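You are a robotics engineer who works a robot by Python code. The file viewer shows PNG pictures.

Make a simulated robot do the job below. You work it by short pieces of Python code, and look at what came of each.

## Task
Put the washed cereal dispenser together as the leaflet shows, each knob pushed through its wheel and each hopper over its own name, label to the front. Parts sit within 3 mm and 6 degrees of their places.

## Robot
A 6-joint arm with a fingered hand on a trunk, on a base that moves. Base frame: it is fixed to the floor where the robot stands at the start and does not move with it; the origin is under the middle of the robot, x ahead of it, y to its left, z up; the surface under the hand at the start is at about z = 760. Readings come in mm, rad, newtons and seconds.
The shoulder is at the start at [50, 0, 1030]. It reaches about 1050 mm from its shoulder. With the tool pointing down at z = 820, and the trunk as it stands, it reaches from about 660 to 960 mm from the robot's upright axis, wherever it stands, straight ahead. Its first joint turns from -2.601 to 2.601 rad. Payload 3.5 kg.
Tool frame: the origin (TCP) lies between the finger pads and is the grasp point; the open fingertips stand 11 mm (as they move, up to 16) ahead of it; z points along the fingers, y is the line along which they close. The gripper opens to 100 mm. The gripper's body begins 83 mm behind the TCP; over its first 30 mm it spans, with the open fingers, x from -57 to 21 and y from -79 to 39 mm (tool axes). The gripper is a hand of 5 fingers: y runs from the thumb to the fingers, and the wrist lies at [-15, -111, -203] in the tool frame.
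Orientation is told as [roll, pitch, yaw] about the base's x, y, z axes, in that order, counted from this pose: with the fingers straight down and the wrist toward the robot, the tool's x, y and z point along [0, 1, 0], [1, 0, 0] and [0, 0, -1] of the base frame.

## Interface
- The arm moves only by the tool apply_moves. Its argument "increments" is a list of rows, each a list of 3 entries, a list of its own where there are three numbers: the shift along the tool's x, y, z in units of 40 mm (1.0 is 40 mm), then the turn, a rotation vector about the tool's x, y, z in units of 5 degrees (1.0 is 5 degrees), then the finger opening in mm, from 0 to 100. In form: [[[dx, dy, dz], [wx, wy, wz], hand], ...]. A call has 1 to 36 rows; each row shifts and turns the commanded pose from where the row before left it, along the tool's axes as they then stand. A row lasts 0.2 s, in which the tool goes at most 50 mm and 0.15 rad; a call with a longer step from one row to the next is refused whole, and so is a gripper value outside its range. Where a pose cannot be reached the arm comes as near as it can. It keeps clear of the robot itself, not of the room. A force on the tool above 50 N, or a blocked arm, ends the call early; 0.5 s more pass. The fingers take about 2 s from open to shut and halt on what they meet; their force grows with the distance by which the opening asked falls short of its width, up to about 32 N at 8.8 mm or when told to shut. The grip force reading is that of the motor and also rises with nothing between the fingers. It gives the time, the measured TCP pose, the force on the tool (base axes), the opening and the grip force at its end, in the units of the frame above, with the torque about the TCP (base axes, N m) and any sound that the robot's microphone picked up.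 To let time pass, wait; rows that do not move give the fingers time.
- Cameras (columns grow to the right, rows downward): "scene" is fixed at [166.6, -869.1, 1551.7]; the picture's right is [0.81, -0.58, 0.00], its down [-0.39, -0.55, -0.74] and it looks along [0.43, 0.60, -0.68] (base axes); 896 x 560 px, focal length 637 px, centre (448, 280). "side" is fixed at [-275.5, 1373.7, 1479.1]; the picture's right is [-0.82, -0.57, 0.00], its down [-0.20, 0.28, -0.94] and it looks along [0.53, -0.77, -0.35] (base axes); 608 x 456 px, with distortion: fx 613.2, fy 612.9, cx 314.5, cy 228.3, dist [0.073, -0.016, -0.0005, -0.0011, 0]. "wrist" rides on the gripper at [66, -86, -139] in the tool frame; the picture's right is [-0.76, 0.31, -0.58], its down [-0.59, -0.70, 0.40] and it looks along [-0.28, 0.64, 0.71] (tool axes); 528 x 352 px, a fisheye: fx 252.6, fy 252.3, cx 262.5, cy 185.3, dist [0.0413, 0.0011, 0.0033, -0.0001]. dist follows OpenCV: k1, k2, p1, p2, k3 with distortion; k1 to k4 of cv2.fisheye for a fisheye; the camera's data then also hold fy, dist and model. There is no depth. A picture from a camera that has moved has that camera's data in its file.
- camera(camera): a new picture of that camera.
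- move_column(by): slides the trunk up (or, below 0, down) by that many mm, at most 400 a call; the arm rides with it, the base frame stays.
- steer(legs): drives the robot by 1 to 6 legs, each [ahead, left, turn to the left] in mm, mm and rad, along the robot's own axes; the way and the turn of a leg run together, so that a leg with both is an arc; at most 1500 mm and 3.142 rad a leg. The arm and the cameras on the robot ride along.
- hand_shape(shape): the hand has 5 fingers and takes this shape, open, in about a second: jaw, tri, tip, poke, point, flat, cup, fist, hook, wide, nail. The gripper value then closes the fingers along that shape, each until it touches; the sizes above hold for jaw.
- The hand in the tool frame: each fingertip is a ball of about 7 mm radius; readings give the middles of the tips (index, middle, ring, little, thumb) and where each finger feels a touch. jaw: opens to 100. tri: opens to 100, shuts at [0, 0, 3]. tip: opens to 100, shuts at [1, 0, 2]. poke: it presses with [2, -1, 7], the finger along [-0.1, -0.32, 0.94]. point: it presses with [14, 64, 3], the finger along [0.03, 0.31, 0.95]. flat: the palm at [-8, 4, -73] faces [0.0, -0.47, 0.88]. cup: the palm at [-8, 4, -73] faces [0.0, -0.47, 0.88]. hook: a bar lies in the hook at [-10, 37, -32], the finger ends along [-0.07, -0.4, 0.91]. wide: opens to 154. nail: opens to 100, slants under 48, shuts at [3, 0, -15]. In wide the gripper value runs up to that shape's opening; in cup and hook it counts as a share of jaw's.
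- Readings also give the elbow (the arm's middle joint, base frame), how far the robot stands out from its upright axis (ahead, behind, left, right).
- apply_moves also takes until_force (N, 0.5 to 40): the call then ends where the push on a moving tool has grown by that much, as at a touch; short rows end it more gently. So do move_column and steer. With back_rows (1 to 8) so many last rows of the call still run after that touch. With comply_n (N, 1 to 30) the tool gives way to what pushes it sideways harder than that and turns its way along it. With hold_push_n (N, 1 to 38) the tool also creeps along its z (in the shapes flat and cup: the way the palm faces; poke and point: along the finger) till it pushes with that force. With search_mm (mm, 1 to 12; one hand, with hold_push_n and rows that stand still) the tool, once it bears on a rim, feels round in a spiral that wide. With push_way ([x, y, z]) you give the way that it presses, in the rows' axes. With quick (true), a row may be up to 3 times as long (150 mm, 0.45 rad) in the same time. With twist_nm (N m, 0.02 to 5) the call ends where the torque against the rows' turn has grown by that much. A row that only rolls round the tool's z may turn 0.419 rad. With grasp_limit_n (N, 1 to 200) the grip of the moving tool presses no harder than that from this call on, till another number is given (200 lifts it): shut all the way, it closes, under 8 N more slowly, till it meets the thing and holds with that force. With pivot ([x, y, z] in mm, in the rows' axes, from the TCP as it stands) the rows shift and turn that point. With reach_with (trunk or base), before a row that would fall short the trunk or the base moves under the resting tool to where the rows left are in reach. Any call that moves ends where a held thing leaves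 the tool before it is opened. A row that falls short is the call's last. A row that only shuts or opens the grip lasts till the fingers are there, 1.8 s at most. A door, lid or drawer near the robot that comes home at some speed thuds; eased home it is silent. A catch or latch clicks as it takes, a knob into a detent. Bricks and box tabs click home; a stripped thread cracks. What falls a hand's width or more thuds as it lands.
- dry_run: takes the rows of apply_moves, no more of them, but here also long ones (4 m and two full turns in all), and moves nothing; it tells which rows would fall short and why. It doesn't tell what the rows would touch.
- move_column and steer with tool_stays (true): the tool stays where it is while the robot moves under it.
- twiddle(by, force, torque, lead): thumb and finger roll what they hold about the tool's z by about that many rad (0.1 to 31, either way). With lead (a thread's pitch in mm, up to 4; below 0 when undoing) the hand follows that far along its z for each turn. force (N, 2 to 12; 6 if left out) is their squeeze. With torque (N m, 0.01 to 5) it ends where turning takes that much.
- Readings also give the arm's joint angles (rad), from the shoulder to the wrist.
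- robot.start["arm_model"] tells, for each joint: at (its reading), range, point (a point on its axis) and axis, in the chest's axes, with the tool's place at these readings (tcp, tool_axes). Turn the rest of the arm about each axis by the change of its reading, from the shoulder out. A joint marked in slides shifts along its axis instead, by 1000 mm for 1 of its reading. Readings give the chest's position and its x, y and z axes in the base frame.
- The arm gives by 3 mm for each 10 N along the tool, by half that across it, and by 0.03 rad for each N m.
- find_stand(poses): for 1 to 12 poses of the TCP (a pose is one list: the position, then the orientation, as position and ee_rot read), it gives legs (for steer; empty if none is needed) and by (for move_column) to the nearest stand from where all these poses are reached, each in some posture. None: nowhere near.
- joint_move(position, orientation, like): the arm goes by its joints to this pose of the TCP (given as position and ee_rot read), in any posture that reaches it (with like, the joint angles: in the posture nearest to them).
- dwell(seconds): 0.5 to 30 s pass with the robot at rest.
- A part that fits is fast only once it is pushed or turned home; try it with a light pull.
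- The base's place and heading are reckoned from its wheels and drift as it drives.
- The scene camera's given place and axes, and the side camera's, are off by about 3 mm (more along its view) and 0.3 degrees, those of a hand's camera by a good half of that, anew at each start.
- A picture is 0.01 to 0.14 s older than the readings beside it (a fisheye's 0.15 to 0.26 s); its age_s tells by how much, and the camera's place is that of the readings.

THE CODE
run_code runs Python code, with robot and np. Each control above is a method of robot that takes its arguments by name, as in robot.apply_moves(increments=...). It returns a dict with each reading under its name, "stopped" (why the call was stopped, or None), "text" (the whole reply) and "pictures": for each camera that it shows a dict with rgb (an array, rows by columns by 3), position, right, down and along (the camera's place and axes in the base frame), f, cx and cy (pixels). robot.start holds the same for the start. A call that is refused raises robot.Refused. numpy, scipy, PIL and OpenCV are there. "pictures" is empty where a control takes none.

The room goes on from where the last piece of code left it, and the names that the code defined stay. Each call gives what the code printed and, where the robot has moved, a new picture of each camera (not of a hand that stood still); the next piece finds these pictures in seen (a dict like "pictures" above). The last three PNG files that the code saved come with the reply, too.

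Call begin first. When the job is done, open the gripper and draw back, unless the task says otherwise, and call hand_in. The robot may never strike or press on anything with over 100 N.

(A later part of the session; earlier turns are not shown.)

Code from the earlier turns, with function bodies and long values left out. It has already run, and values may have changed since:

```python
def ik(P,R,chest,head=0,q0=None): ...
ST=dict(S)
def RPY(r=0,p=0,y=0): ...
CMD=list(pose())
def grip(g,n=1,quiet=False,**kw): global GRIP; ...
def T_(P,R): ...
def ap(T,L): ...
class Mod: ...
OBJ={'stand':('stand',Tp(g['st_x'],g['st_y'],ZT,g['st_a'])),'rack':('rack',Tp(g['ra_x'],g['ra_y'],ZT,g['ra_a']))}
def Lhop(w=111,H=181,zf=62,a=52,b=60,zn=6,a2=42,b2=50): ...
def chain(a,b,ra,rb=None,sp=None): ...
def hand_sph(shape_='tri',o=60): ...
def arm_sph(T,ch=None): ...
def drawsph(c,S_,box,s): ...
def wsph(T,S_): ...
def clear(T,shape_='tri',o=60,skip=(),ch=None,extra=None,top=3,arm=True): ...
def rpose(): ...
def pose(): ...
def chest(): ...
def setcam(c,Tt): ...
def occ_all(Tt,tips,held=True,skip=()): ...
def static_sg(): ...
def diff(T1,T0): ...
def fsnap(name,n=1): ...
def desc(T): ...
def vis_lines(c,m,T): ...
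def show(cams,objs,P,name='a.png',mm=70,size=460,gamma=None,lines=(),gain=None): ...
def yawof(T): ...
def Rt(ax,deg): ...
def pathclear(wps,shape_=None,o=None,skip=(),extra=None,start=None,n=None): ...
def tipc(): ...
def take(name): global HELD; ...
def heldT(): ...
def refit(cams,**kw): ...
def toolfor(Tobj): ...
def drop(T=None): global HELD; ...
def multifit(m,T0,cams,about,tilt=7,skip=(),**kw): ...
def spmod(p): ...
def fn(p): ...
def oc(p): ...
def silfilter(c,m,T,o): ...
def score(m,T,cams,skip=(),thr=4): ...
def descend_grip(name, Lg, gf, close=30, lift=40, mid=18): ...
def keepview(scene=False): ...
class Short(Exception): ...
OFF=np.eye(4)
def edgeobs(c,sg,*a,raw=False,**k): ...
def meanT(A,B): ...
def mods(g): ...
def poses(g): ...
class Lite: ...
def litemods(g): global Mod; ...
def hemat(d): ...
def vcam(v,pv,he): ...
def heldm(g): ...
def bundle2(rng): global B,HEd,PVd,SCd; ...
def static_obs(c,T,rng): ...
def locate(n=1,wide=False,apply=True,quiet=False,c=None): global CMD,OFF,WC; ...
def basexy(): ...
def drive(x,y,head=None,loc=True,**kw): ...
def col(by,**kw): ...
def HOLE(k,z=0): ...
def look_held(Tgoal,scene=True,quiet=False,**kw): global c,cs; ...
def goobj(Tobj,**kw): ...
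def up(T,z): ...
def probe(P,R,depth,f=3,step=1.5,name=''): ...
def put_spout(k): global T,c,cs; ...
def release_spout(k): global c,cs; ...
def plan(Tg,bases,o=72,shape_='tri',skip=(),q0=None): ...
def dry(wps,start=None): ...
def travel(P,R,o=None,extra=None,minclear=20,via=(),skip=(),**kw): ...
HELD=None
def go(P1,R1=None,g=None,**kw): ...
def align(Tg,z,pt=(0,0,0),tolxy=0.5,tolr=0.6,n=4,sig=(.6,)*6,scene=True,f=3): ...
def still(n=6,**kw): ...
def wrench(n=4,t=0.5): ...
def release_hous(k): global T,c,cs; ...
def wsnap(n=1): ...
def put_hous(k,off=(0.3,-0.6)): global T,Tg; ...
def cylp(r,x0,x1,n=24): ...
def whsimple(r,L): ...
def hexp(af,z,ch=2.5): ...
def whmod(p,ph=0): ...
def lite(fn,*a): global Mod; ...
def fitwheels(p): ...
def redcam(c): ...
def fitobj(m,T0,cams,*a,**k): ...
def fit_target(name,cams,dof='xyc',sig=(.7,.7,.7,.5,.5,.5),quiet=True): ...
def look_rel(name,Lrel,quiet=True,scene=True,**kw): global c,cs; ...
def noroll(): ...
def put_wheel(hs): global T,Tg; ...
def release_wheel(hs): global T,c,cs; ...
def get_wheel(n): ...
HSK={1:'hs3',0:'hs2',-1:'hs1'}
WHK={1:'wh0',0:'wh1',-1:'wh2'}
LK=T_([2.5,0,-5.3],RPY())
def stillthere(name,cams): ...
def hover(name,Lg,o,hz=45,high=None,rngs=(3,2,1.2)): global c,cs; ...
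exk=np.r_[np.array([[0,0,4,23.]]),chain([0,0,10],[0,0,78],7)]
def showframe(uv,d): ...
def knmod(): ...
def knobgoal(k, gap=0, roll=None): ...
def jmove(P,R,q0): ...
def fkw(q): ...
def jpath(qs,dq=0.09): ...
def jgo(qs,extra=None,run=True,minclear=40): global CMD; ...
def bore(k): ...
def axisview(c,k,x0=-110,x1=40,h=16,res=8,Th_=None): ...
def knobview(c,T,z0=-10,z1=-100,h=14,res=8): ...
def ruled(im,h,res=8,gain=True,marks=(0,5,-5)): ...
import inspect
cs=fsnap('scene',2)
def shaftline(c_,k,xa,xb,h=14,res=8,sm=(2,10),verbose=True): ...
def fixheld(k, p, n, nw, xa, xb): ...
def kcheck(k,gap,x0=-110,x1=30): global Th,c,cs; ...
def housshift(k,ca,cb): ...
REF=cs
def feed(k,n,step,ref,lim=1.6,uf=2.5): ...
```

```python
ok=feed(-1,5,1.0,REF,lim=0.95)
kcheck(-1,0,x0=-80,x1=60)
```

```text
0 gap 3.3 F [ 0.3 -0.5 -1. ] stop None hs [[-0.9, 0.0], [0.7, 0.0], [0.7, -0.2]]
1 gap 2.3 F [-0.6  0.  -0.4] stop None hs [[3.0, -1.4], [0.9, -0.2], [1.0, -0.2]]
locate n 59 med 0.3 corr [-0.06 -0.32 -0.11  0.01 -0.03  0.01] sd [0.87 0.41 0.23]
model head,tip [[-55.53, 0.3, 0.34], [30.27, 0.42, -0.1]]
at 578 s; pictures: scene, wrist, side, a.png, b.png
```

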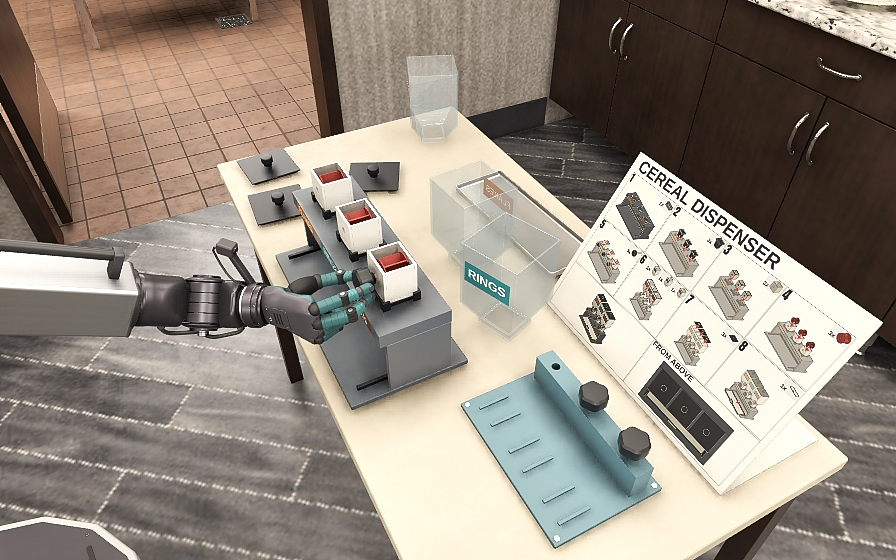

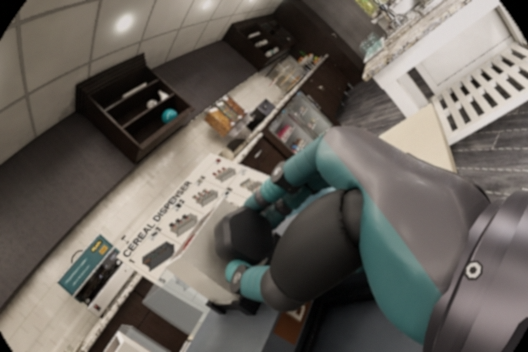

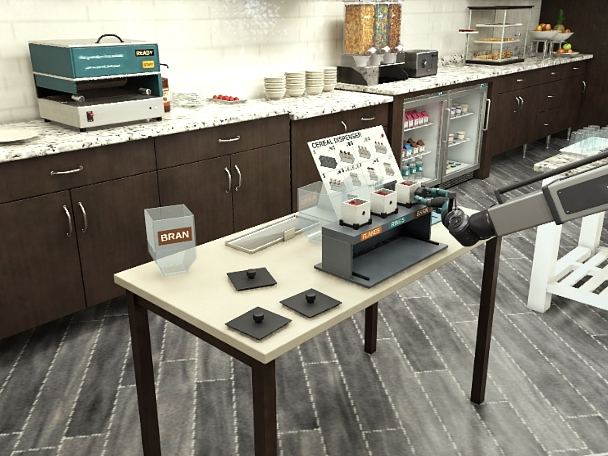

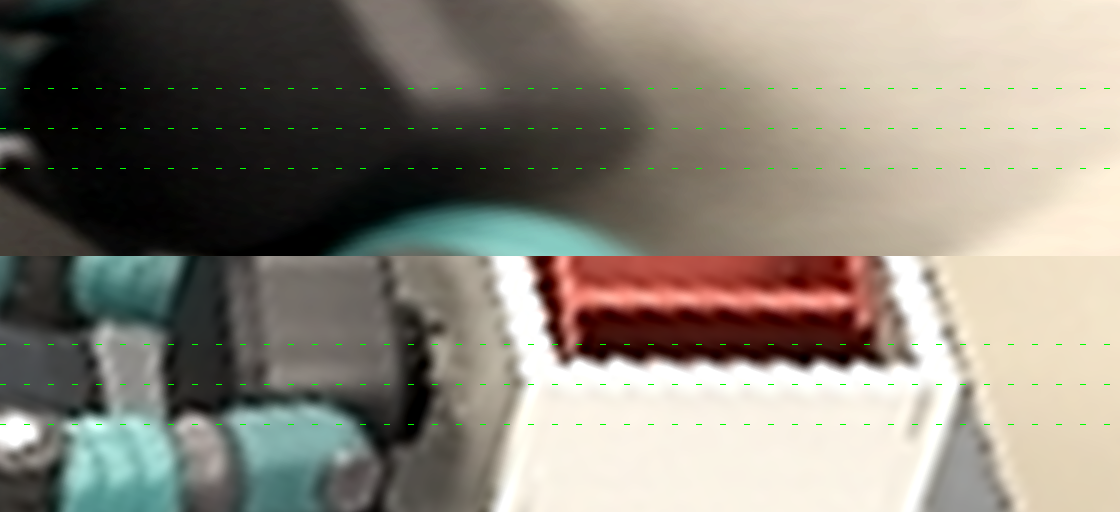

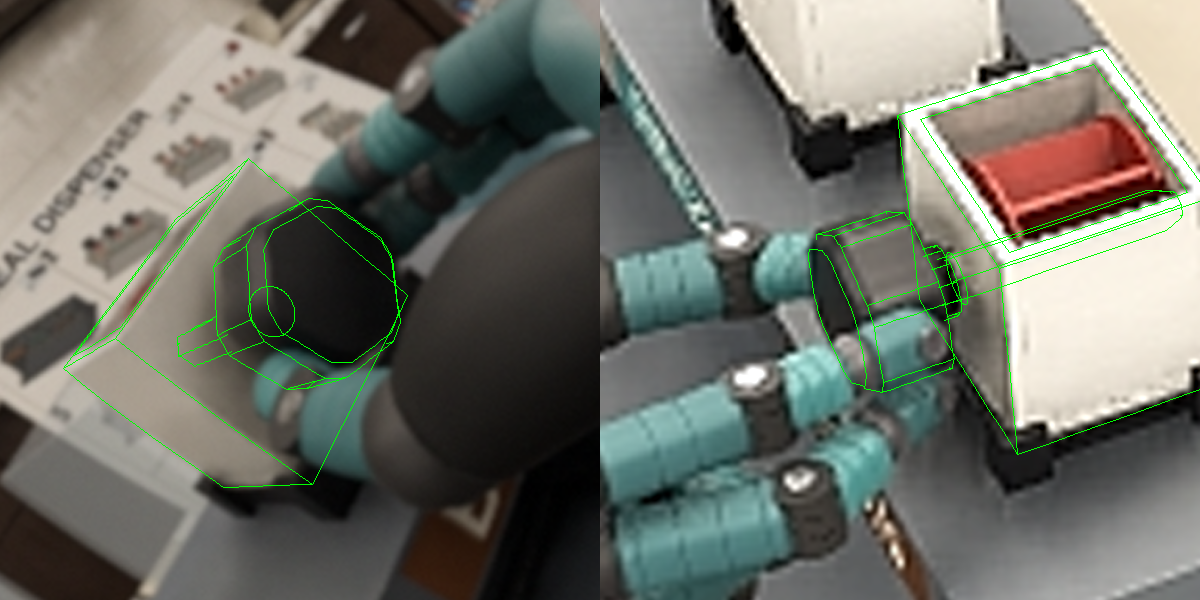

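```python
ok=feed(-1,4,1.0,REF,lim=1.9)
kcheck(-1,0,x0=-80,x1=60)
print(wrench())
```

```text
0 gap 1.3 F [-0.1 -0.4 -0.4] stop None hs [[2.6, -1.4], [0.9, -0.2], [1.0, -0.2]]
1 gap 0.3 F [ 0.6  0.1 -0.6] stop None hs [[-1.2, 0.0], [0.5, -0.2], [0.2, -0.2]]
2 gap -0.7 F [-0.5 -0.2 -1.5] stop None hs [[-6.6, 1.4], [0.7, -0.2], [0.7, -0.2]]
3 gap -1.7 F [-2.3 -0.4 -0.3] stop None hs [[-2.3, 0.0], [0.9, -0.5], [1.0, -0.5]]
locate n 57 med 0.33 corr [-0.81  0.3  -0.48 -0.13 -0.07  0.02] sd [0.91 0.39 0.25]
model head,tip [[-52.38, 0.48, -0.16], [33.42, 0.63, -0.48]]
(array([-2.3 ,  0.12,  0.4 ]), array([ 0.01, -0.01, -0.03]))
at 582 s; pictures: scene, wrist, side, a.png, b.png
```

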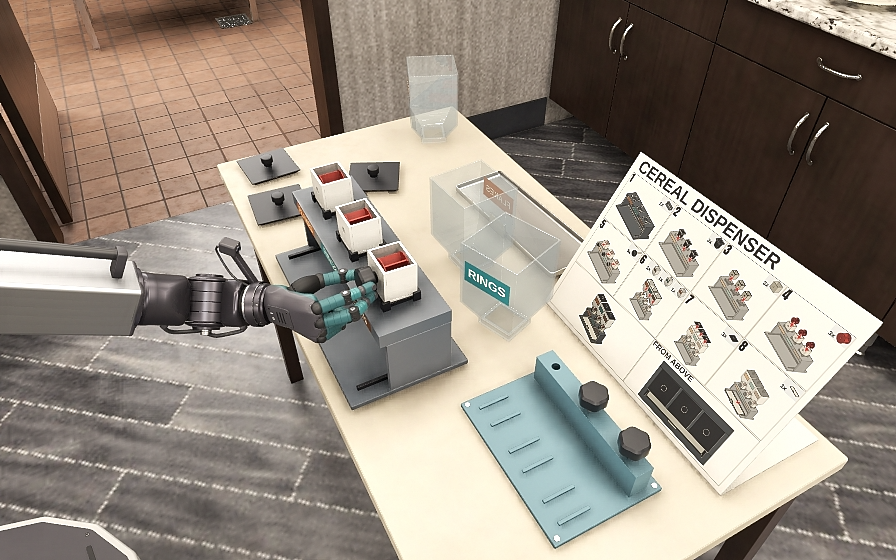

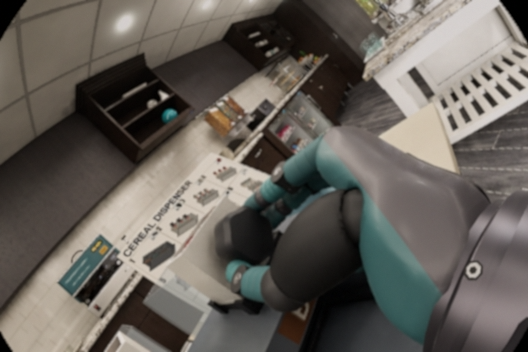

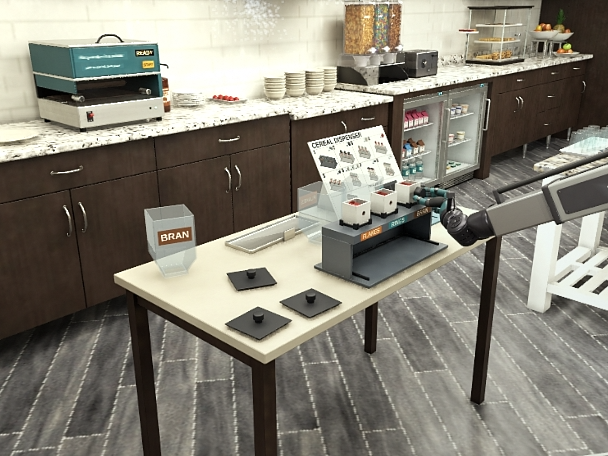

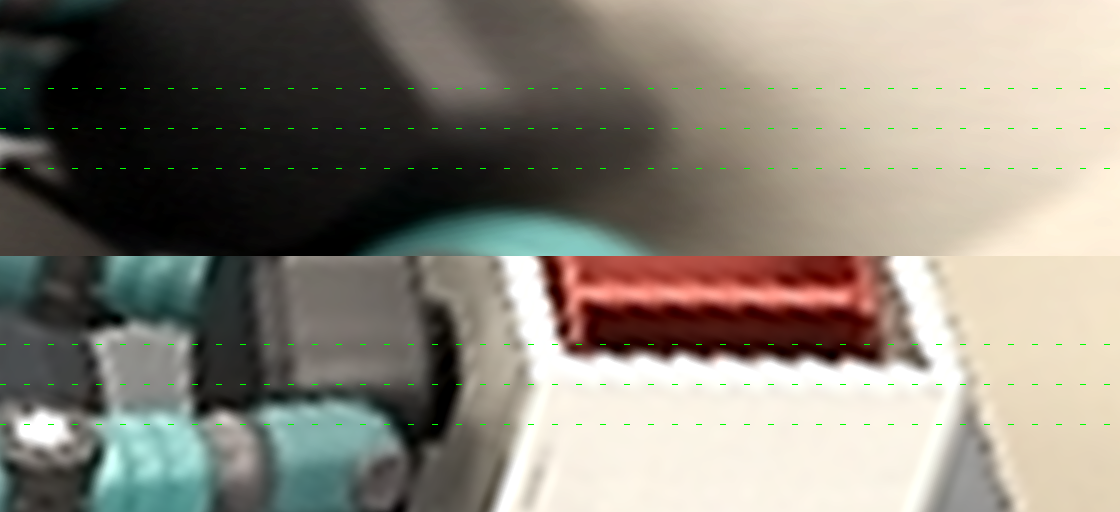

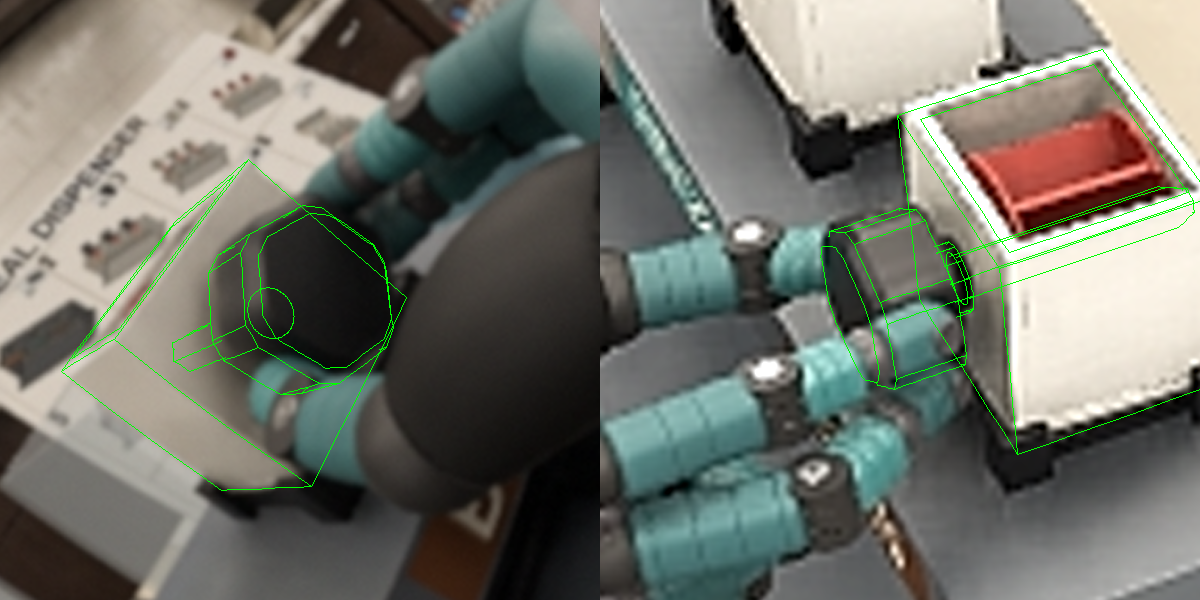

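```python
def knob_release(k):
    ax=OBJ[HSK[k]][1][:3,0]; nm=HELD[0]
    go(CMD[0]-ax*0.4,step=2,quiet=True)
    print(clear(T_(*CMD),'tri',52,skip=[HSK[k],WHK[k]]))
    drop(); grip(52,n=2)
    r=go(CMD[0]-ax*12,step=4,until_force=3,quiet=True); print(r['stopped'])
    r=go(CMD[0]-ax*50,step=12,quiet=True)
knob_release(-1)
c=locate(); cs=fsnap('scene',3); cd=fsnap('side',3)
Th=fitobj('hous',OBJ['hs1'][1],[c,cs],'xyc',skip=['hs1','kn0']); print(desc(Th),desc(OBJ['hs1'][1]),diff(Th,OBJ['hs1'][1]))
OBJ['hs1']=('hous',Th)
Tk=fitobj('knobf',OBJ['kn0'][1],[c,cs],'xyz',skip=['kn0']); print(ap(np.linalg.inv(Th)@Tk,[[0,0,0],[0,0,-27.2]]))
show([c,cs,cd],[('hous',Th),('knobf',Tk)],ap(Th,[-30,0,30]),'b.png',mm=60,size=500)
show([c,cs,cd],[],ap(Th,[-30,0,30]),'a.png',mm=60,size=500)
```

```text
[(11.0, 'stand', [-9, 34, 3]), (22.7, 'sp3', [0, -34, 3]), (60.5, 'hs2', [0, -37, -6])]
stop None | p [456.4, -261.2, 937.0] rpy [ 91.2  -7.  -97.5] | F [0.4, -0.5, 0.3] T [-0.01, -0.05, -0.01] | open 55.4 gf 0.1 | q [0.124, 1.058, 0.0, 0.14, 0.925, 0.878, 0.712] | t 584.6
   tips [[8.9, 32.4, 4.2], [-8.5, 32.5, 3.6], [-22.9, -15.6, -40.6], [-32.2, -15.6, -48.4], [0.4, -34.2, 3.3]]
None
locate n 90 med 0.31 corr [ 0.52 -0.19 -0.19  0.08  0.01 -0.04] sd [0.9  0.53 0.33]
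fit hous d [0.15 0.53 0.   0.   0.   0.15] sd [0.17 0.22 0.5 ] [(61, 0.53), (115, 0.12)]
[ 504.8  -260.51  909.37    0.      0.     -7.96] [ 504.65 -261.04  909.37    0.      0.     -8.11] [0.15 0.53 0.   0.   0.   0.15]
fit knobf d [-0.77 -0.94 -1.26  0.    0.    0.  ] sd [0.31 0.27 0.2 ] [(47, 0.36), (27, 0.32)]
[[-53.49  -0.96  29.48]
 [-26.29  -0.99  29.37]]
at 588 s; pictures: scene, wrist, side, b.png, a.png
```

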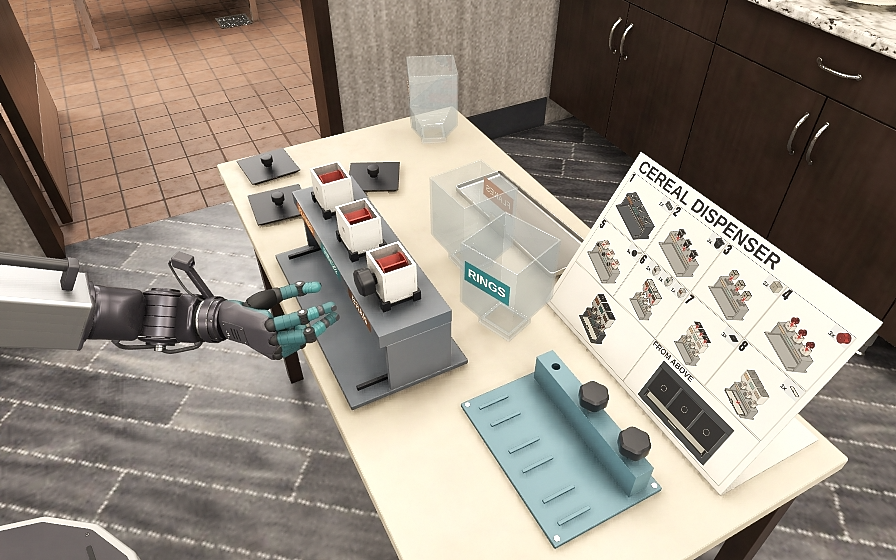

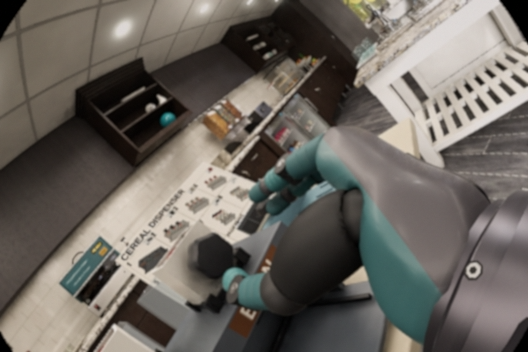

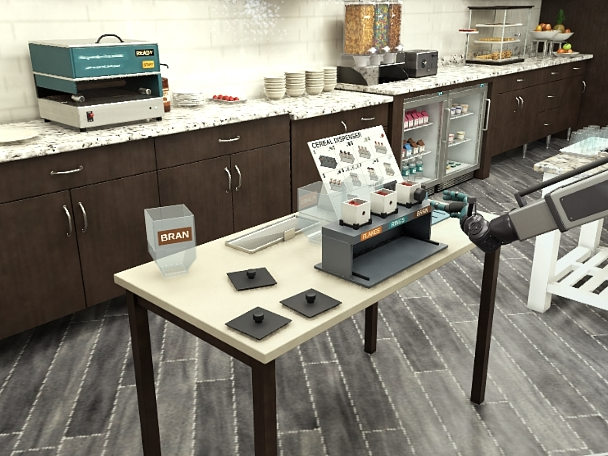

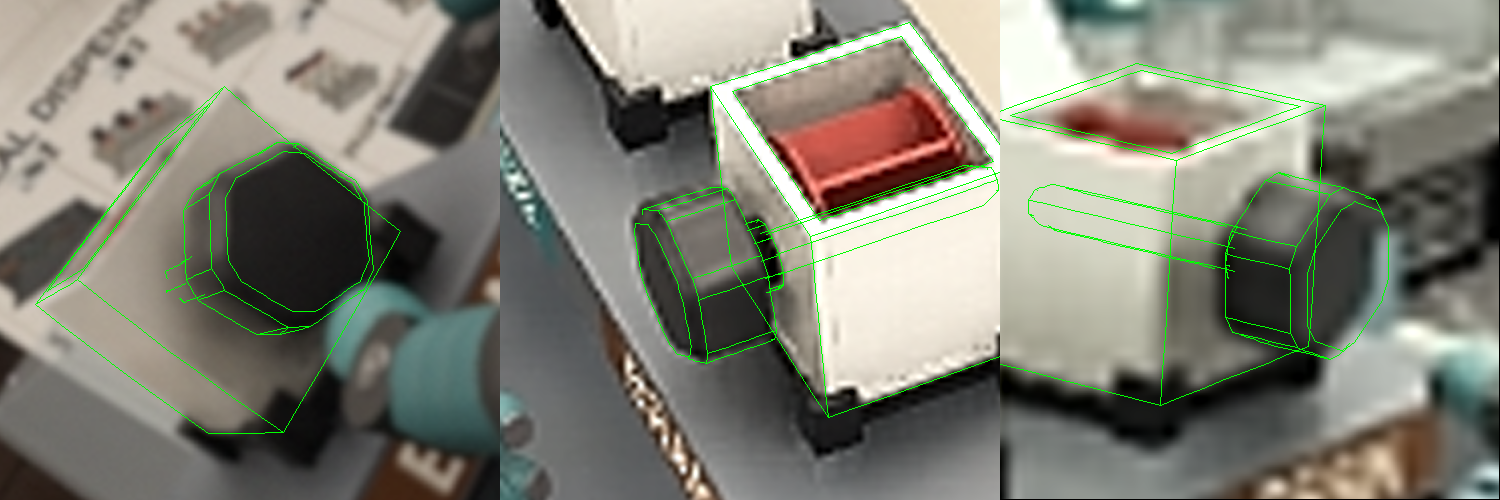

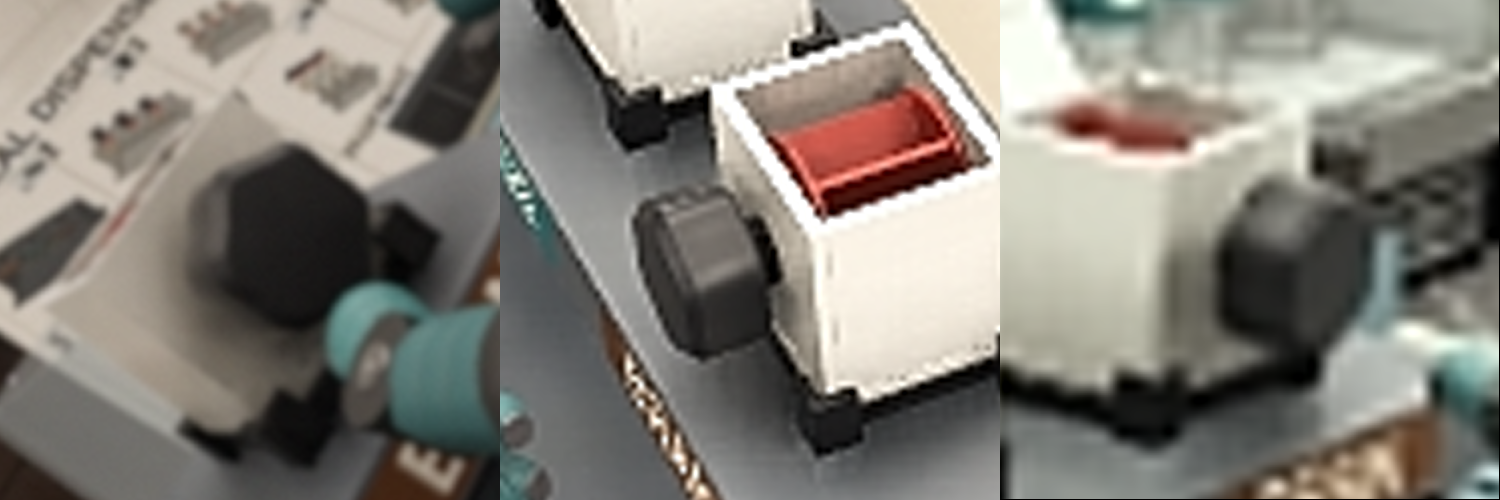

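```python
OBJ['kn0']=('knobf',Tk)
ax=OBJ['hs1'][1][:3,0]
R=CMD[1]
print(pathclear([(CMD[0]-ax*30,R),(np.array([375,-240,1060.]),R),(np.array([400,-240,1060.]),R)],o=52))
travel(np.array([400,-240,1060.]),R,o=52,via=[(CMD[0]-ax*30+[0,0,10],R),(np.array([375,-240,1060.]),R)])
print(ST['joint angles'])
```

```text
(51.3, 'stand', [-8, 34, 3], array([ 396., -250.,  938.]))
[0.094, 1.208, 0.0, 0.035, 1.063, 0.819, 0.524]
at 589 s; pictures: scene, wrist, side
```

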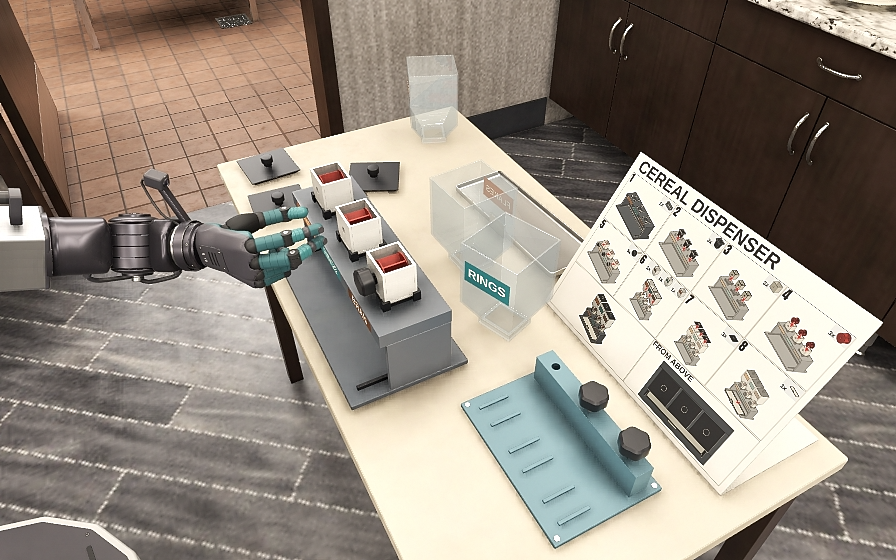

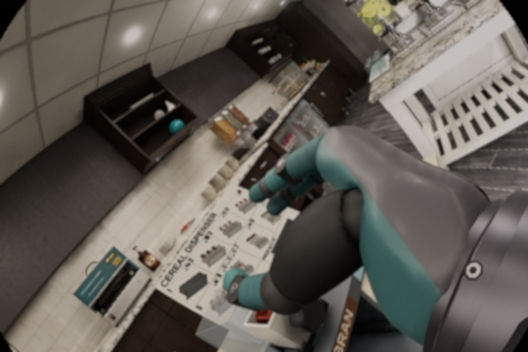

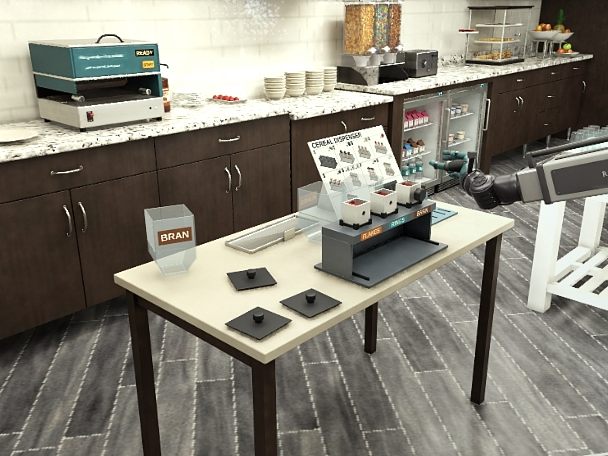

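```python
QA=[0.15,1.55,0,0.04,0.11,0.55,-0.14]; QB=[0.29,1.976,0,0.03,0.11,-1.155,-0.136]
r=jgo([QA]); assert r is not None and not r['stopped']
r=jgo([QB]); assert r is not None and not r['stopped']
drive(-130,-200)
print(desc(T_(*CMD)), desc(OBJ['kn1'][1]), desc(OBJ['kn2'][1]))
```

```text
clear (109.6, 'hs1', [-8, 35, 4], array([ 400., -240., 1060.])) rows 13
every row is in reach
stop None | p [458.1, -170.5, 1286.3] rpy [ -4.1 -83.5  -7.7] | F [0.3, 0.4, 0.6] T [-0.02, -0.01, 0.02] | open 55.4 gf 0.1 | q [0.155, 1.55, 0.0, 0.038, 0.105, 0.555, -0.131] | t 592.4
   err [-1.2  -1.19  0.84  0.03 -0.27 -0.03]
clear (255.3, 'hs1', [0, -35, 3], array([ 448., -196., 1249.])) rows 19
every row is in reach
stop None | p [332.3, -200.0, 1232.8] rpy [  0.1 -10.5  -7.8] | F [0.5, 0.0, -0.4] T [0.0, 0.0, 0.02] | open 55.8 gf 0.0 | q [0.288, 1.977, 0.0, 0.031, 0.108, -1.159, -0.133] | t 596.8
   err [1.86 2.11 1.36 0.03 0.03 0.01]
stop None | p [514.2, -330.8, 1232.0] rpy [  0.1 -10.5  -7.7] | F [-0.6, -0.3, 0.5] T [0.0, -0.04, -0.03] | open 55.8 gf 0.0 | q [0.288, 1.977, 0.0, 0.031, 0.108, -1.159, -0.134] | t 598.6
   base [-132.66 -202.01    1.24]
locate n 263 med 0.2 corr [ 1.21 -0.69 -0.5  -0.02  0.21 -0.14] sd [0.45 0.55 0.51]
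   OFF [ 3.22  3.42  0.    0.    0.   -0.11] base [-131.67 -200.82    1.07]
[ 517.8  -328.61 1231.5   169.72   -0.01   82.26] [ 646.81 -549.9   853.84    0.      0.     22.08] [ 634.78 -634.23  854.67    0.      0.     22.08]
at 599 s; pictures: scene, wrist, side
```

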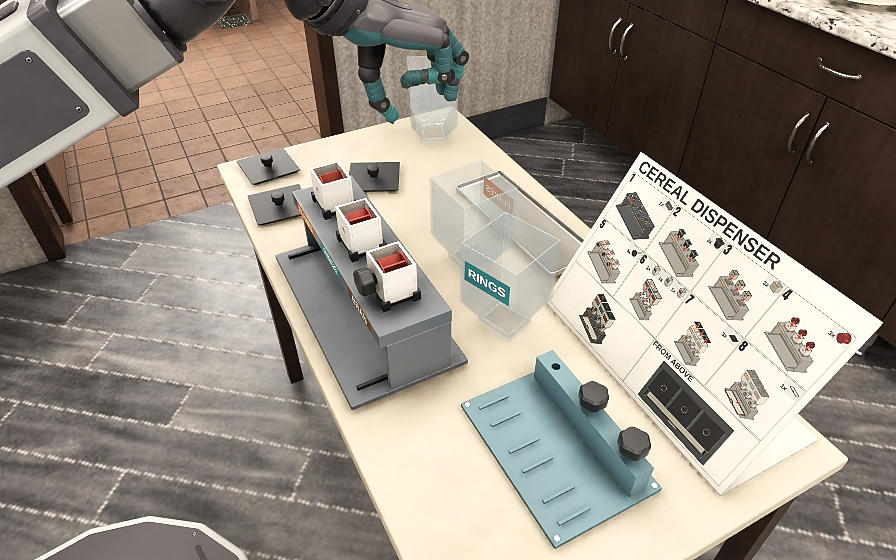

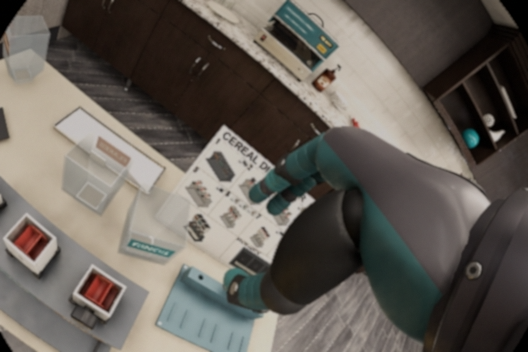

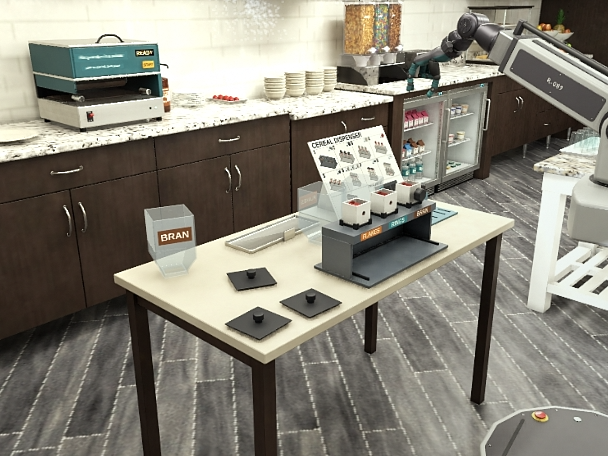

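```python
print(LK, desc(OBJ['kn1'][1]@LK))
Tg=OBJ['kn1'][1]@LK
print(plan(up(Tg,0),[basexy()[:2]]) if False else '')
travel(np.array([600,-500,1040.]),Tg[:3,:3],o=56)
hover('kn1',LK,56,hz=35,high=925)
show([c,cs],[OBJ['kn1']],OBJ['kn1'][1][:3,3],'a.png',mm=60,size=500)
```

```text
[[ 0.   1.   0.   2.5]
 [ 1.   0.   0.   0. ]
 [ 0.   0.  -1.  -5.3]
 [ 0.   0.   0.   1. ]] [ 649.13 -548.96  848.54  180.      0.    112.08]

hover clear (59.0, 'rack', [8, 36, 4], array([ 649., -549.,  884.]))
locate n 78 med 0.29 corr [-0.04 -1.23  0.29 -0.02  0.14  0.04] sd [0.36 0.32 0.45]
fit knob d [0.21 0.54 0.   0.   0.   0.  ] sd [0.15 0.13] [(67, 0.31), (24, 0.22)]
kn1 [ 647.02 -549.36  853.84    0.      0.     22.08] [48.23102964089873, 20.81491172479044]
at 606 s; pictures: scene, wrist, side, a.png
```

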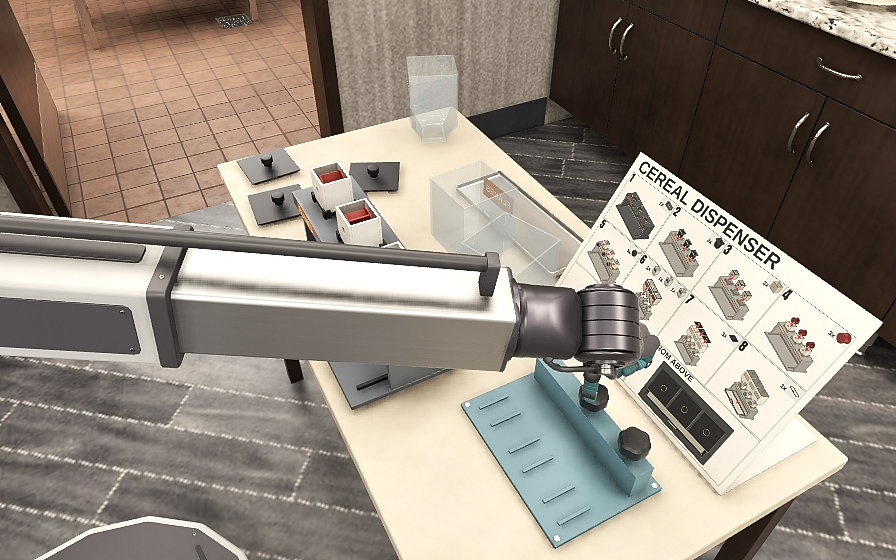

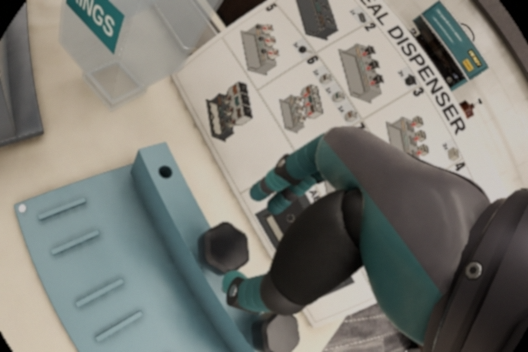

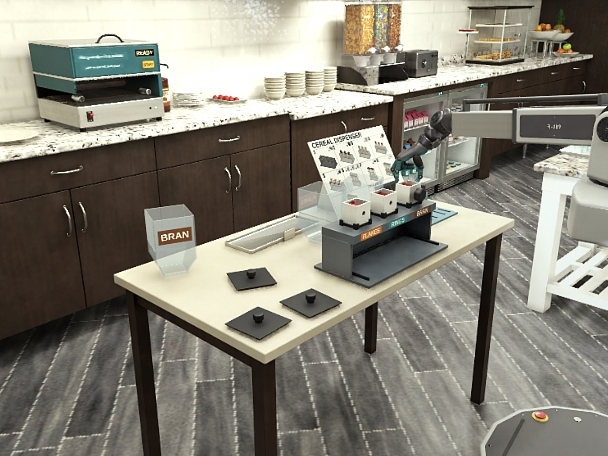

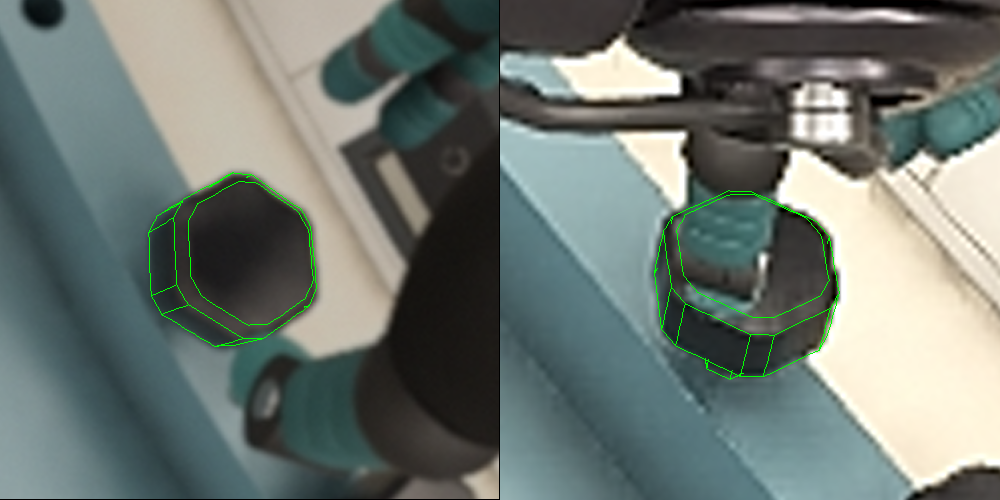

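```python
ok=descend_grip('kn1',LK,11,close=15,lift=8,mid=20); print(ok)
assert ok
r=go(CMD[0]+[0,0,75],step=6,until_force=4); print(r['stopped'])
HELD[1]='knobf'; print(HELD[2].round(2))
c=locate(); cs=fsnap('scene',2)
show([c,cs],[('knobf',heldT())],ap(heldT(),[0,0,-40]),'a.png',mm=70,size=550)
```

```text
clear (25.0, 'rack', [9, 35, 4], array([ 649., -548.,  849.]))
locate n 85 med 0.36 corr [-0.3   1.34  0.57 -0.03  0.16  0.02] sd [0.36 0.24 0.4 ]
fit knob d [-0.02  0.17  0.    0.    0.    0.  ] sd [0.15 0.11] [(78, 0.26), (12, 0.18)]
score 66.71694140657453
stop None | p [648.0, -547.7, 850.3] rpy [ 0.  -0.3 22.2] | F [0.6, 0.7, 0.8] T [-0.03, 0.03, 0.02] | open 57.5 gf 0.0 | q [0.586, 1.365, 0.0, 0.286, 0.607, -1.04, -1.18] | t 608.8
    err [ 0.72  1.09  1.76  0.13 -0.32  0.06]
locate n 63 med 0.18 corr [ 0.28 -0.28  0.51  0.01 -0.24  0.03] sd [0.4 0.2 0.5]
stop None | p [648.0, -547.7, 850.5] rpy [-0.1 -0.3 22.2] | F [-0.1, 0.3, -0.6] T [-0.05, 0.03, -0.01] | open 34.3 gf 9.9 | q [0.585, 1.365, 0.0, 0.286, 0.607, -1.038, -1.18] | t 610.8
    touch: [[8.2, 13.1, 4.3], -, -, -, [-0.4, -26.9, 3.2]]
   tips [[8.9, 18.4, 4.1], [-8.8, 20.1, 3.5], [-23.2, -16.7, -40.6], [-32.2, -15.6, -48.4], [0.4, -31.5, 3.1]]
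True
stop None | p [645.6, -547.8, 932.8] rpy [-0.1 -0.2 22.2] | F [-0.3, -0.2, -0.1] T [0.0, -0.03, 0.01] | open 31.3 gf 11.4 | q [0.586, 1.473, 0.0, 0.272, 0.576, -1.129, -1.114] | t 615.1
    touch: [[7.7, 13.2, 4.5], [-8.5, 12.9, 4.0], -, -, [-1.0, -26.3, 2.6]]
    err [-2.07  0.8   0.75  0.03  0.01  0.01]
None
[[-0.    1.   -0.    0.36]
 [ 1.    0.    0.   -2.64]
 [ 0.   -0.   -1.   -4.8 ]
 [ 0.    0.    0.    1.  ]]
locate n 66 med 0.27 corr [-0.96  0.07 -0.37  0.11 -0.    0.08] sd [0.44 0.48 0.46]
at 616 s; pictures: scene, wrist, side, a.png
```

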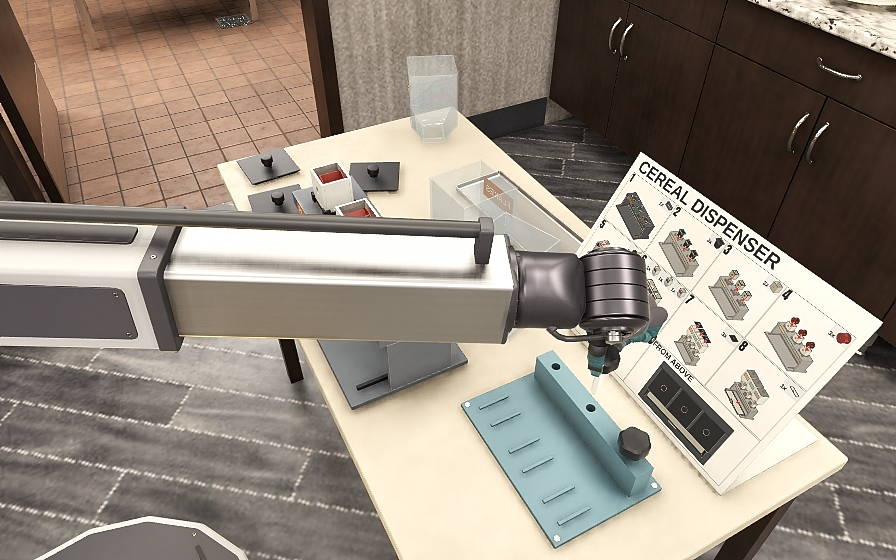

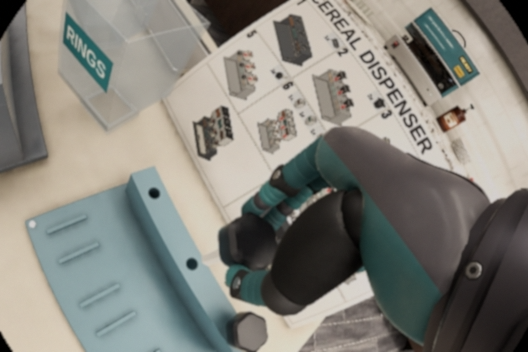

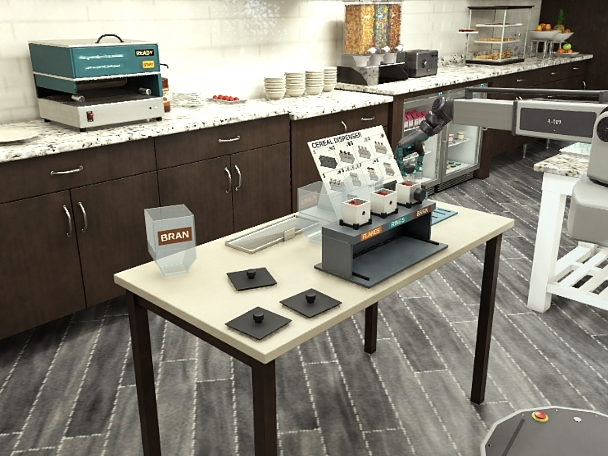

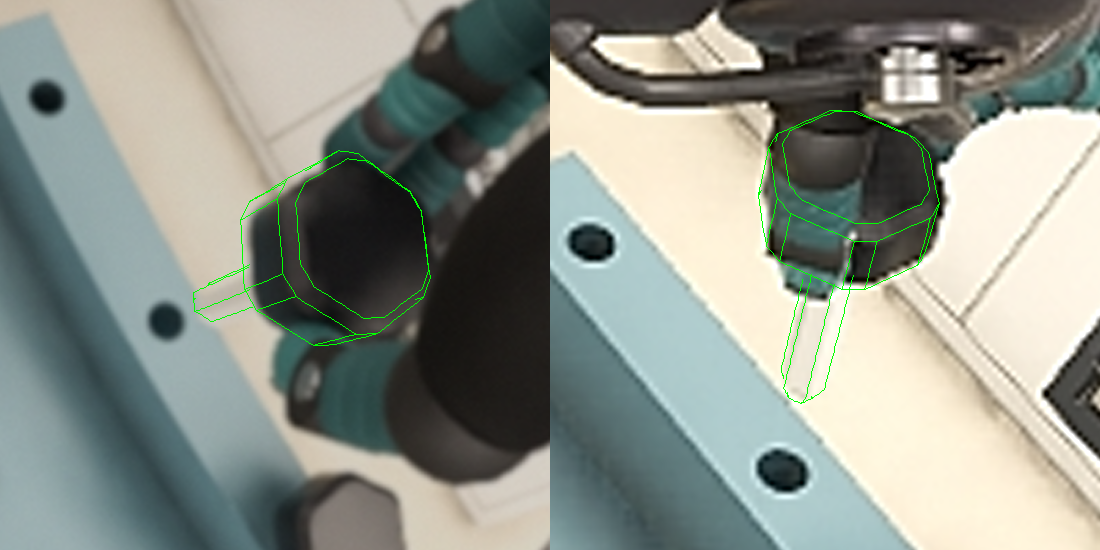

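```python
def carry_knob(k,base):
    go(CMD[0]+[-20,10,60],step=20,quiet=True)
    travel(np.array([520,-330,1230.]),RPY(0,-10,-8),extra=exk,via=[(np.array([590,-480,1120.]),CMD[1])])
    drive(*base)
    q1=np.array(ST['joint angles'],float); q1[[0,1,3,5]]=[0.15,1.55,0.04,0.55]
    r=jgo([q1],extra=exk); assert r is not None and not r['stopped']
    P,R=toolfor(knobgoal(k,125)); print(P)
    q2,ok=ik(np.r_[P[0]+60,P[1],1060],R,*chest(),q0=[0,1.3,0,.1,1.1,1,.4]); print(q2,ok); assert ok
    r=jgo([q2],extra=exk); assert r is not None and not r['stopped']
    assert 'touch' in r
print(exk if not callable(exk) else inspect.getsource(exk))
carry_knob(0,(-320,-70))
c=locate(wide=True)
```

```text
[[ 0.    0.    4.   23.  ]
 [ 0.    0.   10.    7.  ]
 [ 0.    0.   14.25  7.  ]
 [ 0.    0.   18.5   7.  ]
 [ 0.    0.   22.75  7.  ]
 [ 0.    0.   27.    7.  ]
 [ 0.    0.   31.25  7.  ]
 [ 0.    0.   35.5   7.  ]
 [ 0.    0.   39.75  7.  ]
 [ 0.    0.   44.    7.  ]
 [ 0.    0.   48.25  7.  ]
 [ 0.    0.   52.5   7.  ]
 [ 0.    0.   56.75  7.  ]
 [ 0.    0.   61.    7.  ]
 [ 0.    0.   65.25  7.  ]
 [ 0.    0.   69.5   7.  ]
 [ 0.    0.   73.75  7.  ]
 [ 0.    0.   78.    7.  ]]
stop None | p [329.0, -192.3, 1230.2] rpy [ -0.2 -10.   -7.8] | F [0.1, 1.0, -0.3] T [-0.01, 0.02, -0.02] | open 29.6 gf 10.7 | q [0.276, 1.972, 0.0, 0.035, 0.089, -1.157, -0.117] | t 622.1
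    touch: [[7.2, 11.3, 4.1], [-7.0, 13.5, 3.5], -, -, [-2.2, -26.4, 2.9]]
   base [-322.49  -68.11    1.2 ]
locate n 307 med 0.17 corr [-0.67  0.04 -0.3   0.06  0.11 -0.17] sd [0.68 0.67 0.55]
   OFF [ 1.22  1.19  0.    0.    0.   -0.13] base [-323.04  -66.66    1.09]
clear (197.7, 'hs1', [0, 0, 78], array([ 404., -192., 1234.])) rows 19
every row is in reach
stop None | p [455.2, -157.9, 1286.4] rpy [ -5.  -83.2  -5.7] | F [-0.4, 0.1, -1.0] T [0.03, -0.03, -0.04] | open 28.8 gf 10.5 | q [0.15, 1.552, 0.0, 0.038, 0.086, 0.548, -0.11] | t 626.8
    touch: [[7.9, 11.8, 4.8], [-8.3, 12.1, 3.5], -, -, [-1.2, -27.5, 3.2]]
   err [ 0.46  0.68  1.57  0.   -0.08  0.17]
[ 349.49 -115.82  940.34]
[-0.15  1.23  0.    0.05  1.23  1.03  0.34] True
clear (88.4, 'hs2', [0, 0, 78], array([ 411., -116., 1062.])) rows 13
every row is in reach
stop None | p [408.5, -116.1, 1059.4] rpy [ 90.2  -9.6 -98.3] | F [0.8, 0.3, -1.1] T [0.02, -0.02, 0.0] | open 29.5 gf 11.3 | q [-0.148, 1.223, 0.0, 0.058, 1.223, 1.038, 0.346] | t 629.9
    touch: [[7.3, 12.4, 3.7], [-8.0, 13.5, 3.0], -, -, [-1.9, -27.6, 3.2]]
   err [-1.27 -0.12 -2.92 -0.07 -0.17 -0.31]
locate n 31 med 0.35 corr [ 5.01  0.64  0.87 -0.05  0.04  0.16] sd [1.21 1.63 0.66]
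at 630 s; pictures: scene, wrist, side
```

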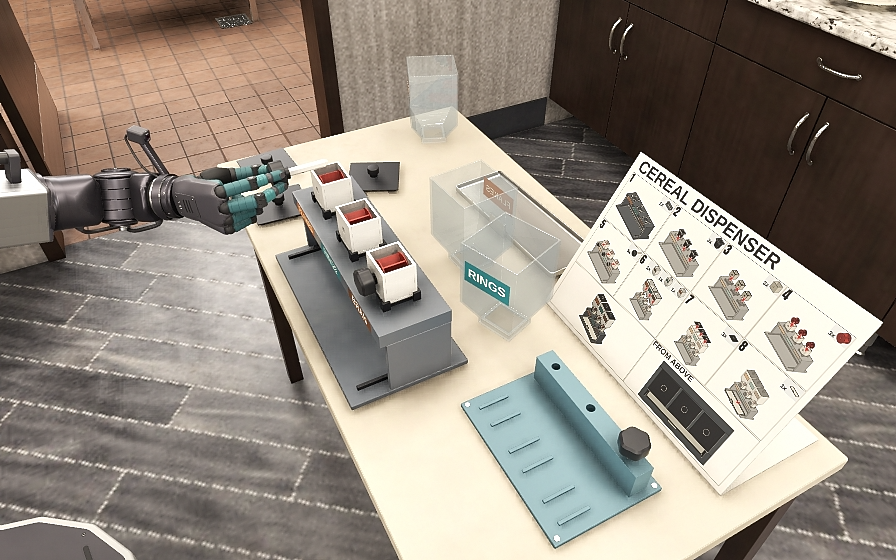

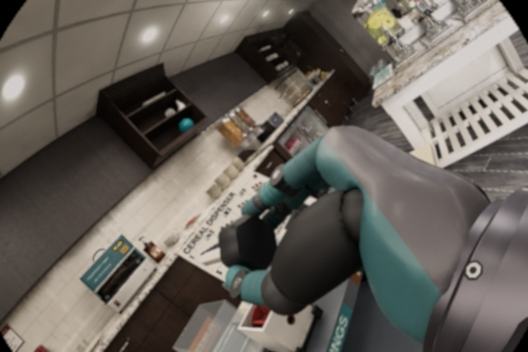

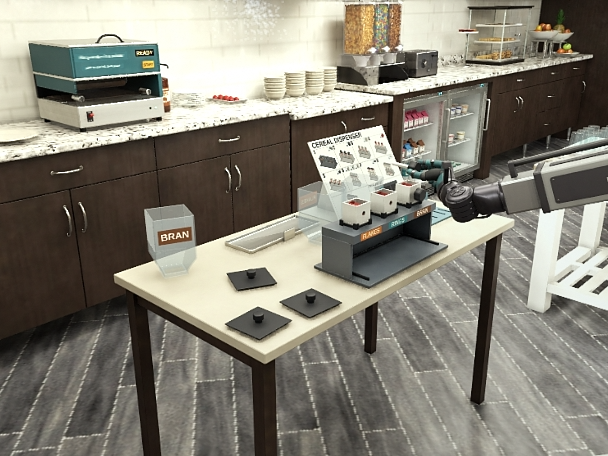

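```python
P,R=toolfor(knobgoal(0,125))
travel(P,R,extra=exk,via=[(np.r_[P[:2],1040],R)]); c=locate(wide=True); print(desc(OFF))
r=goobj(knobgoal(0,82),step=10,until_force=3,quiet=True); print(r['stopped'])
c=locate(wide=True); print(desc(OFF)); cs=fsnap('scene',2)
T=refit([c,cs],dof='xyzab',sig=np.array([2,2,2,2,2])) if False else None
kcheck(0,82,x0=-130,x1=10)
p,n,out=shaftline(cs,0,-104,-58)
```

```text
locate n 136 med 0.21 corr [-2.08  0.22  1.03  0.13  0.18 -0.03] sd [1.36 1.91 0.42]
[ 3.72  2.35  0.    0.    0.   -0.09]
None
locate n 127 med 0.28 corr [ 1.77  0.24  0.62 -0.18 -0.24 -0.24] sd [1.35 1.43 0.35]
[ 6.11  3.6   0.    0.    0.   -0.23]
locate n 127 med 0.29 corr [ 0.02  0.1  -0.07 -0.01 -0.03 -0.05] sd [0.85 0.55 0.34]
model head,tip [[-133.46, 0.61, 0.51], [-47.67, 0.17, 0.95]]
n [-0.    0.62  0.78] tilt 0.0 off at -104 -58 [1.59 1.59] w 11.0 res 0.07 19 22
at 636 s; pictures: scene, wrist, side, a.png, b.png
```

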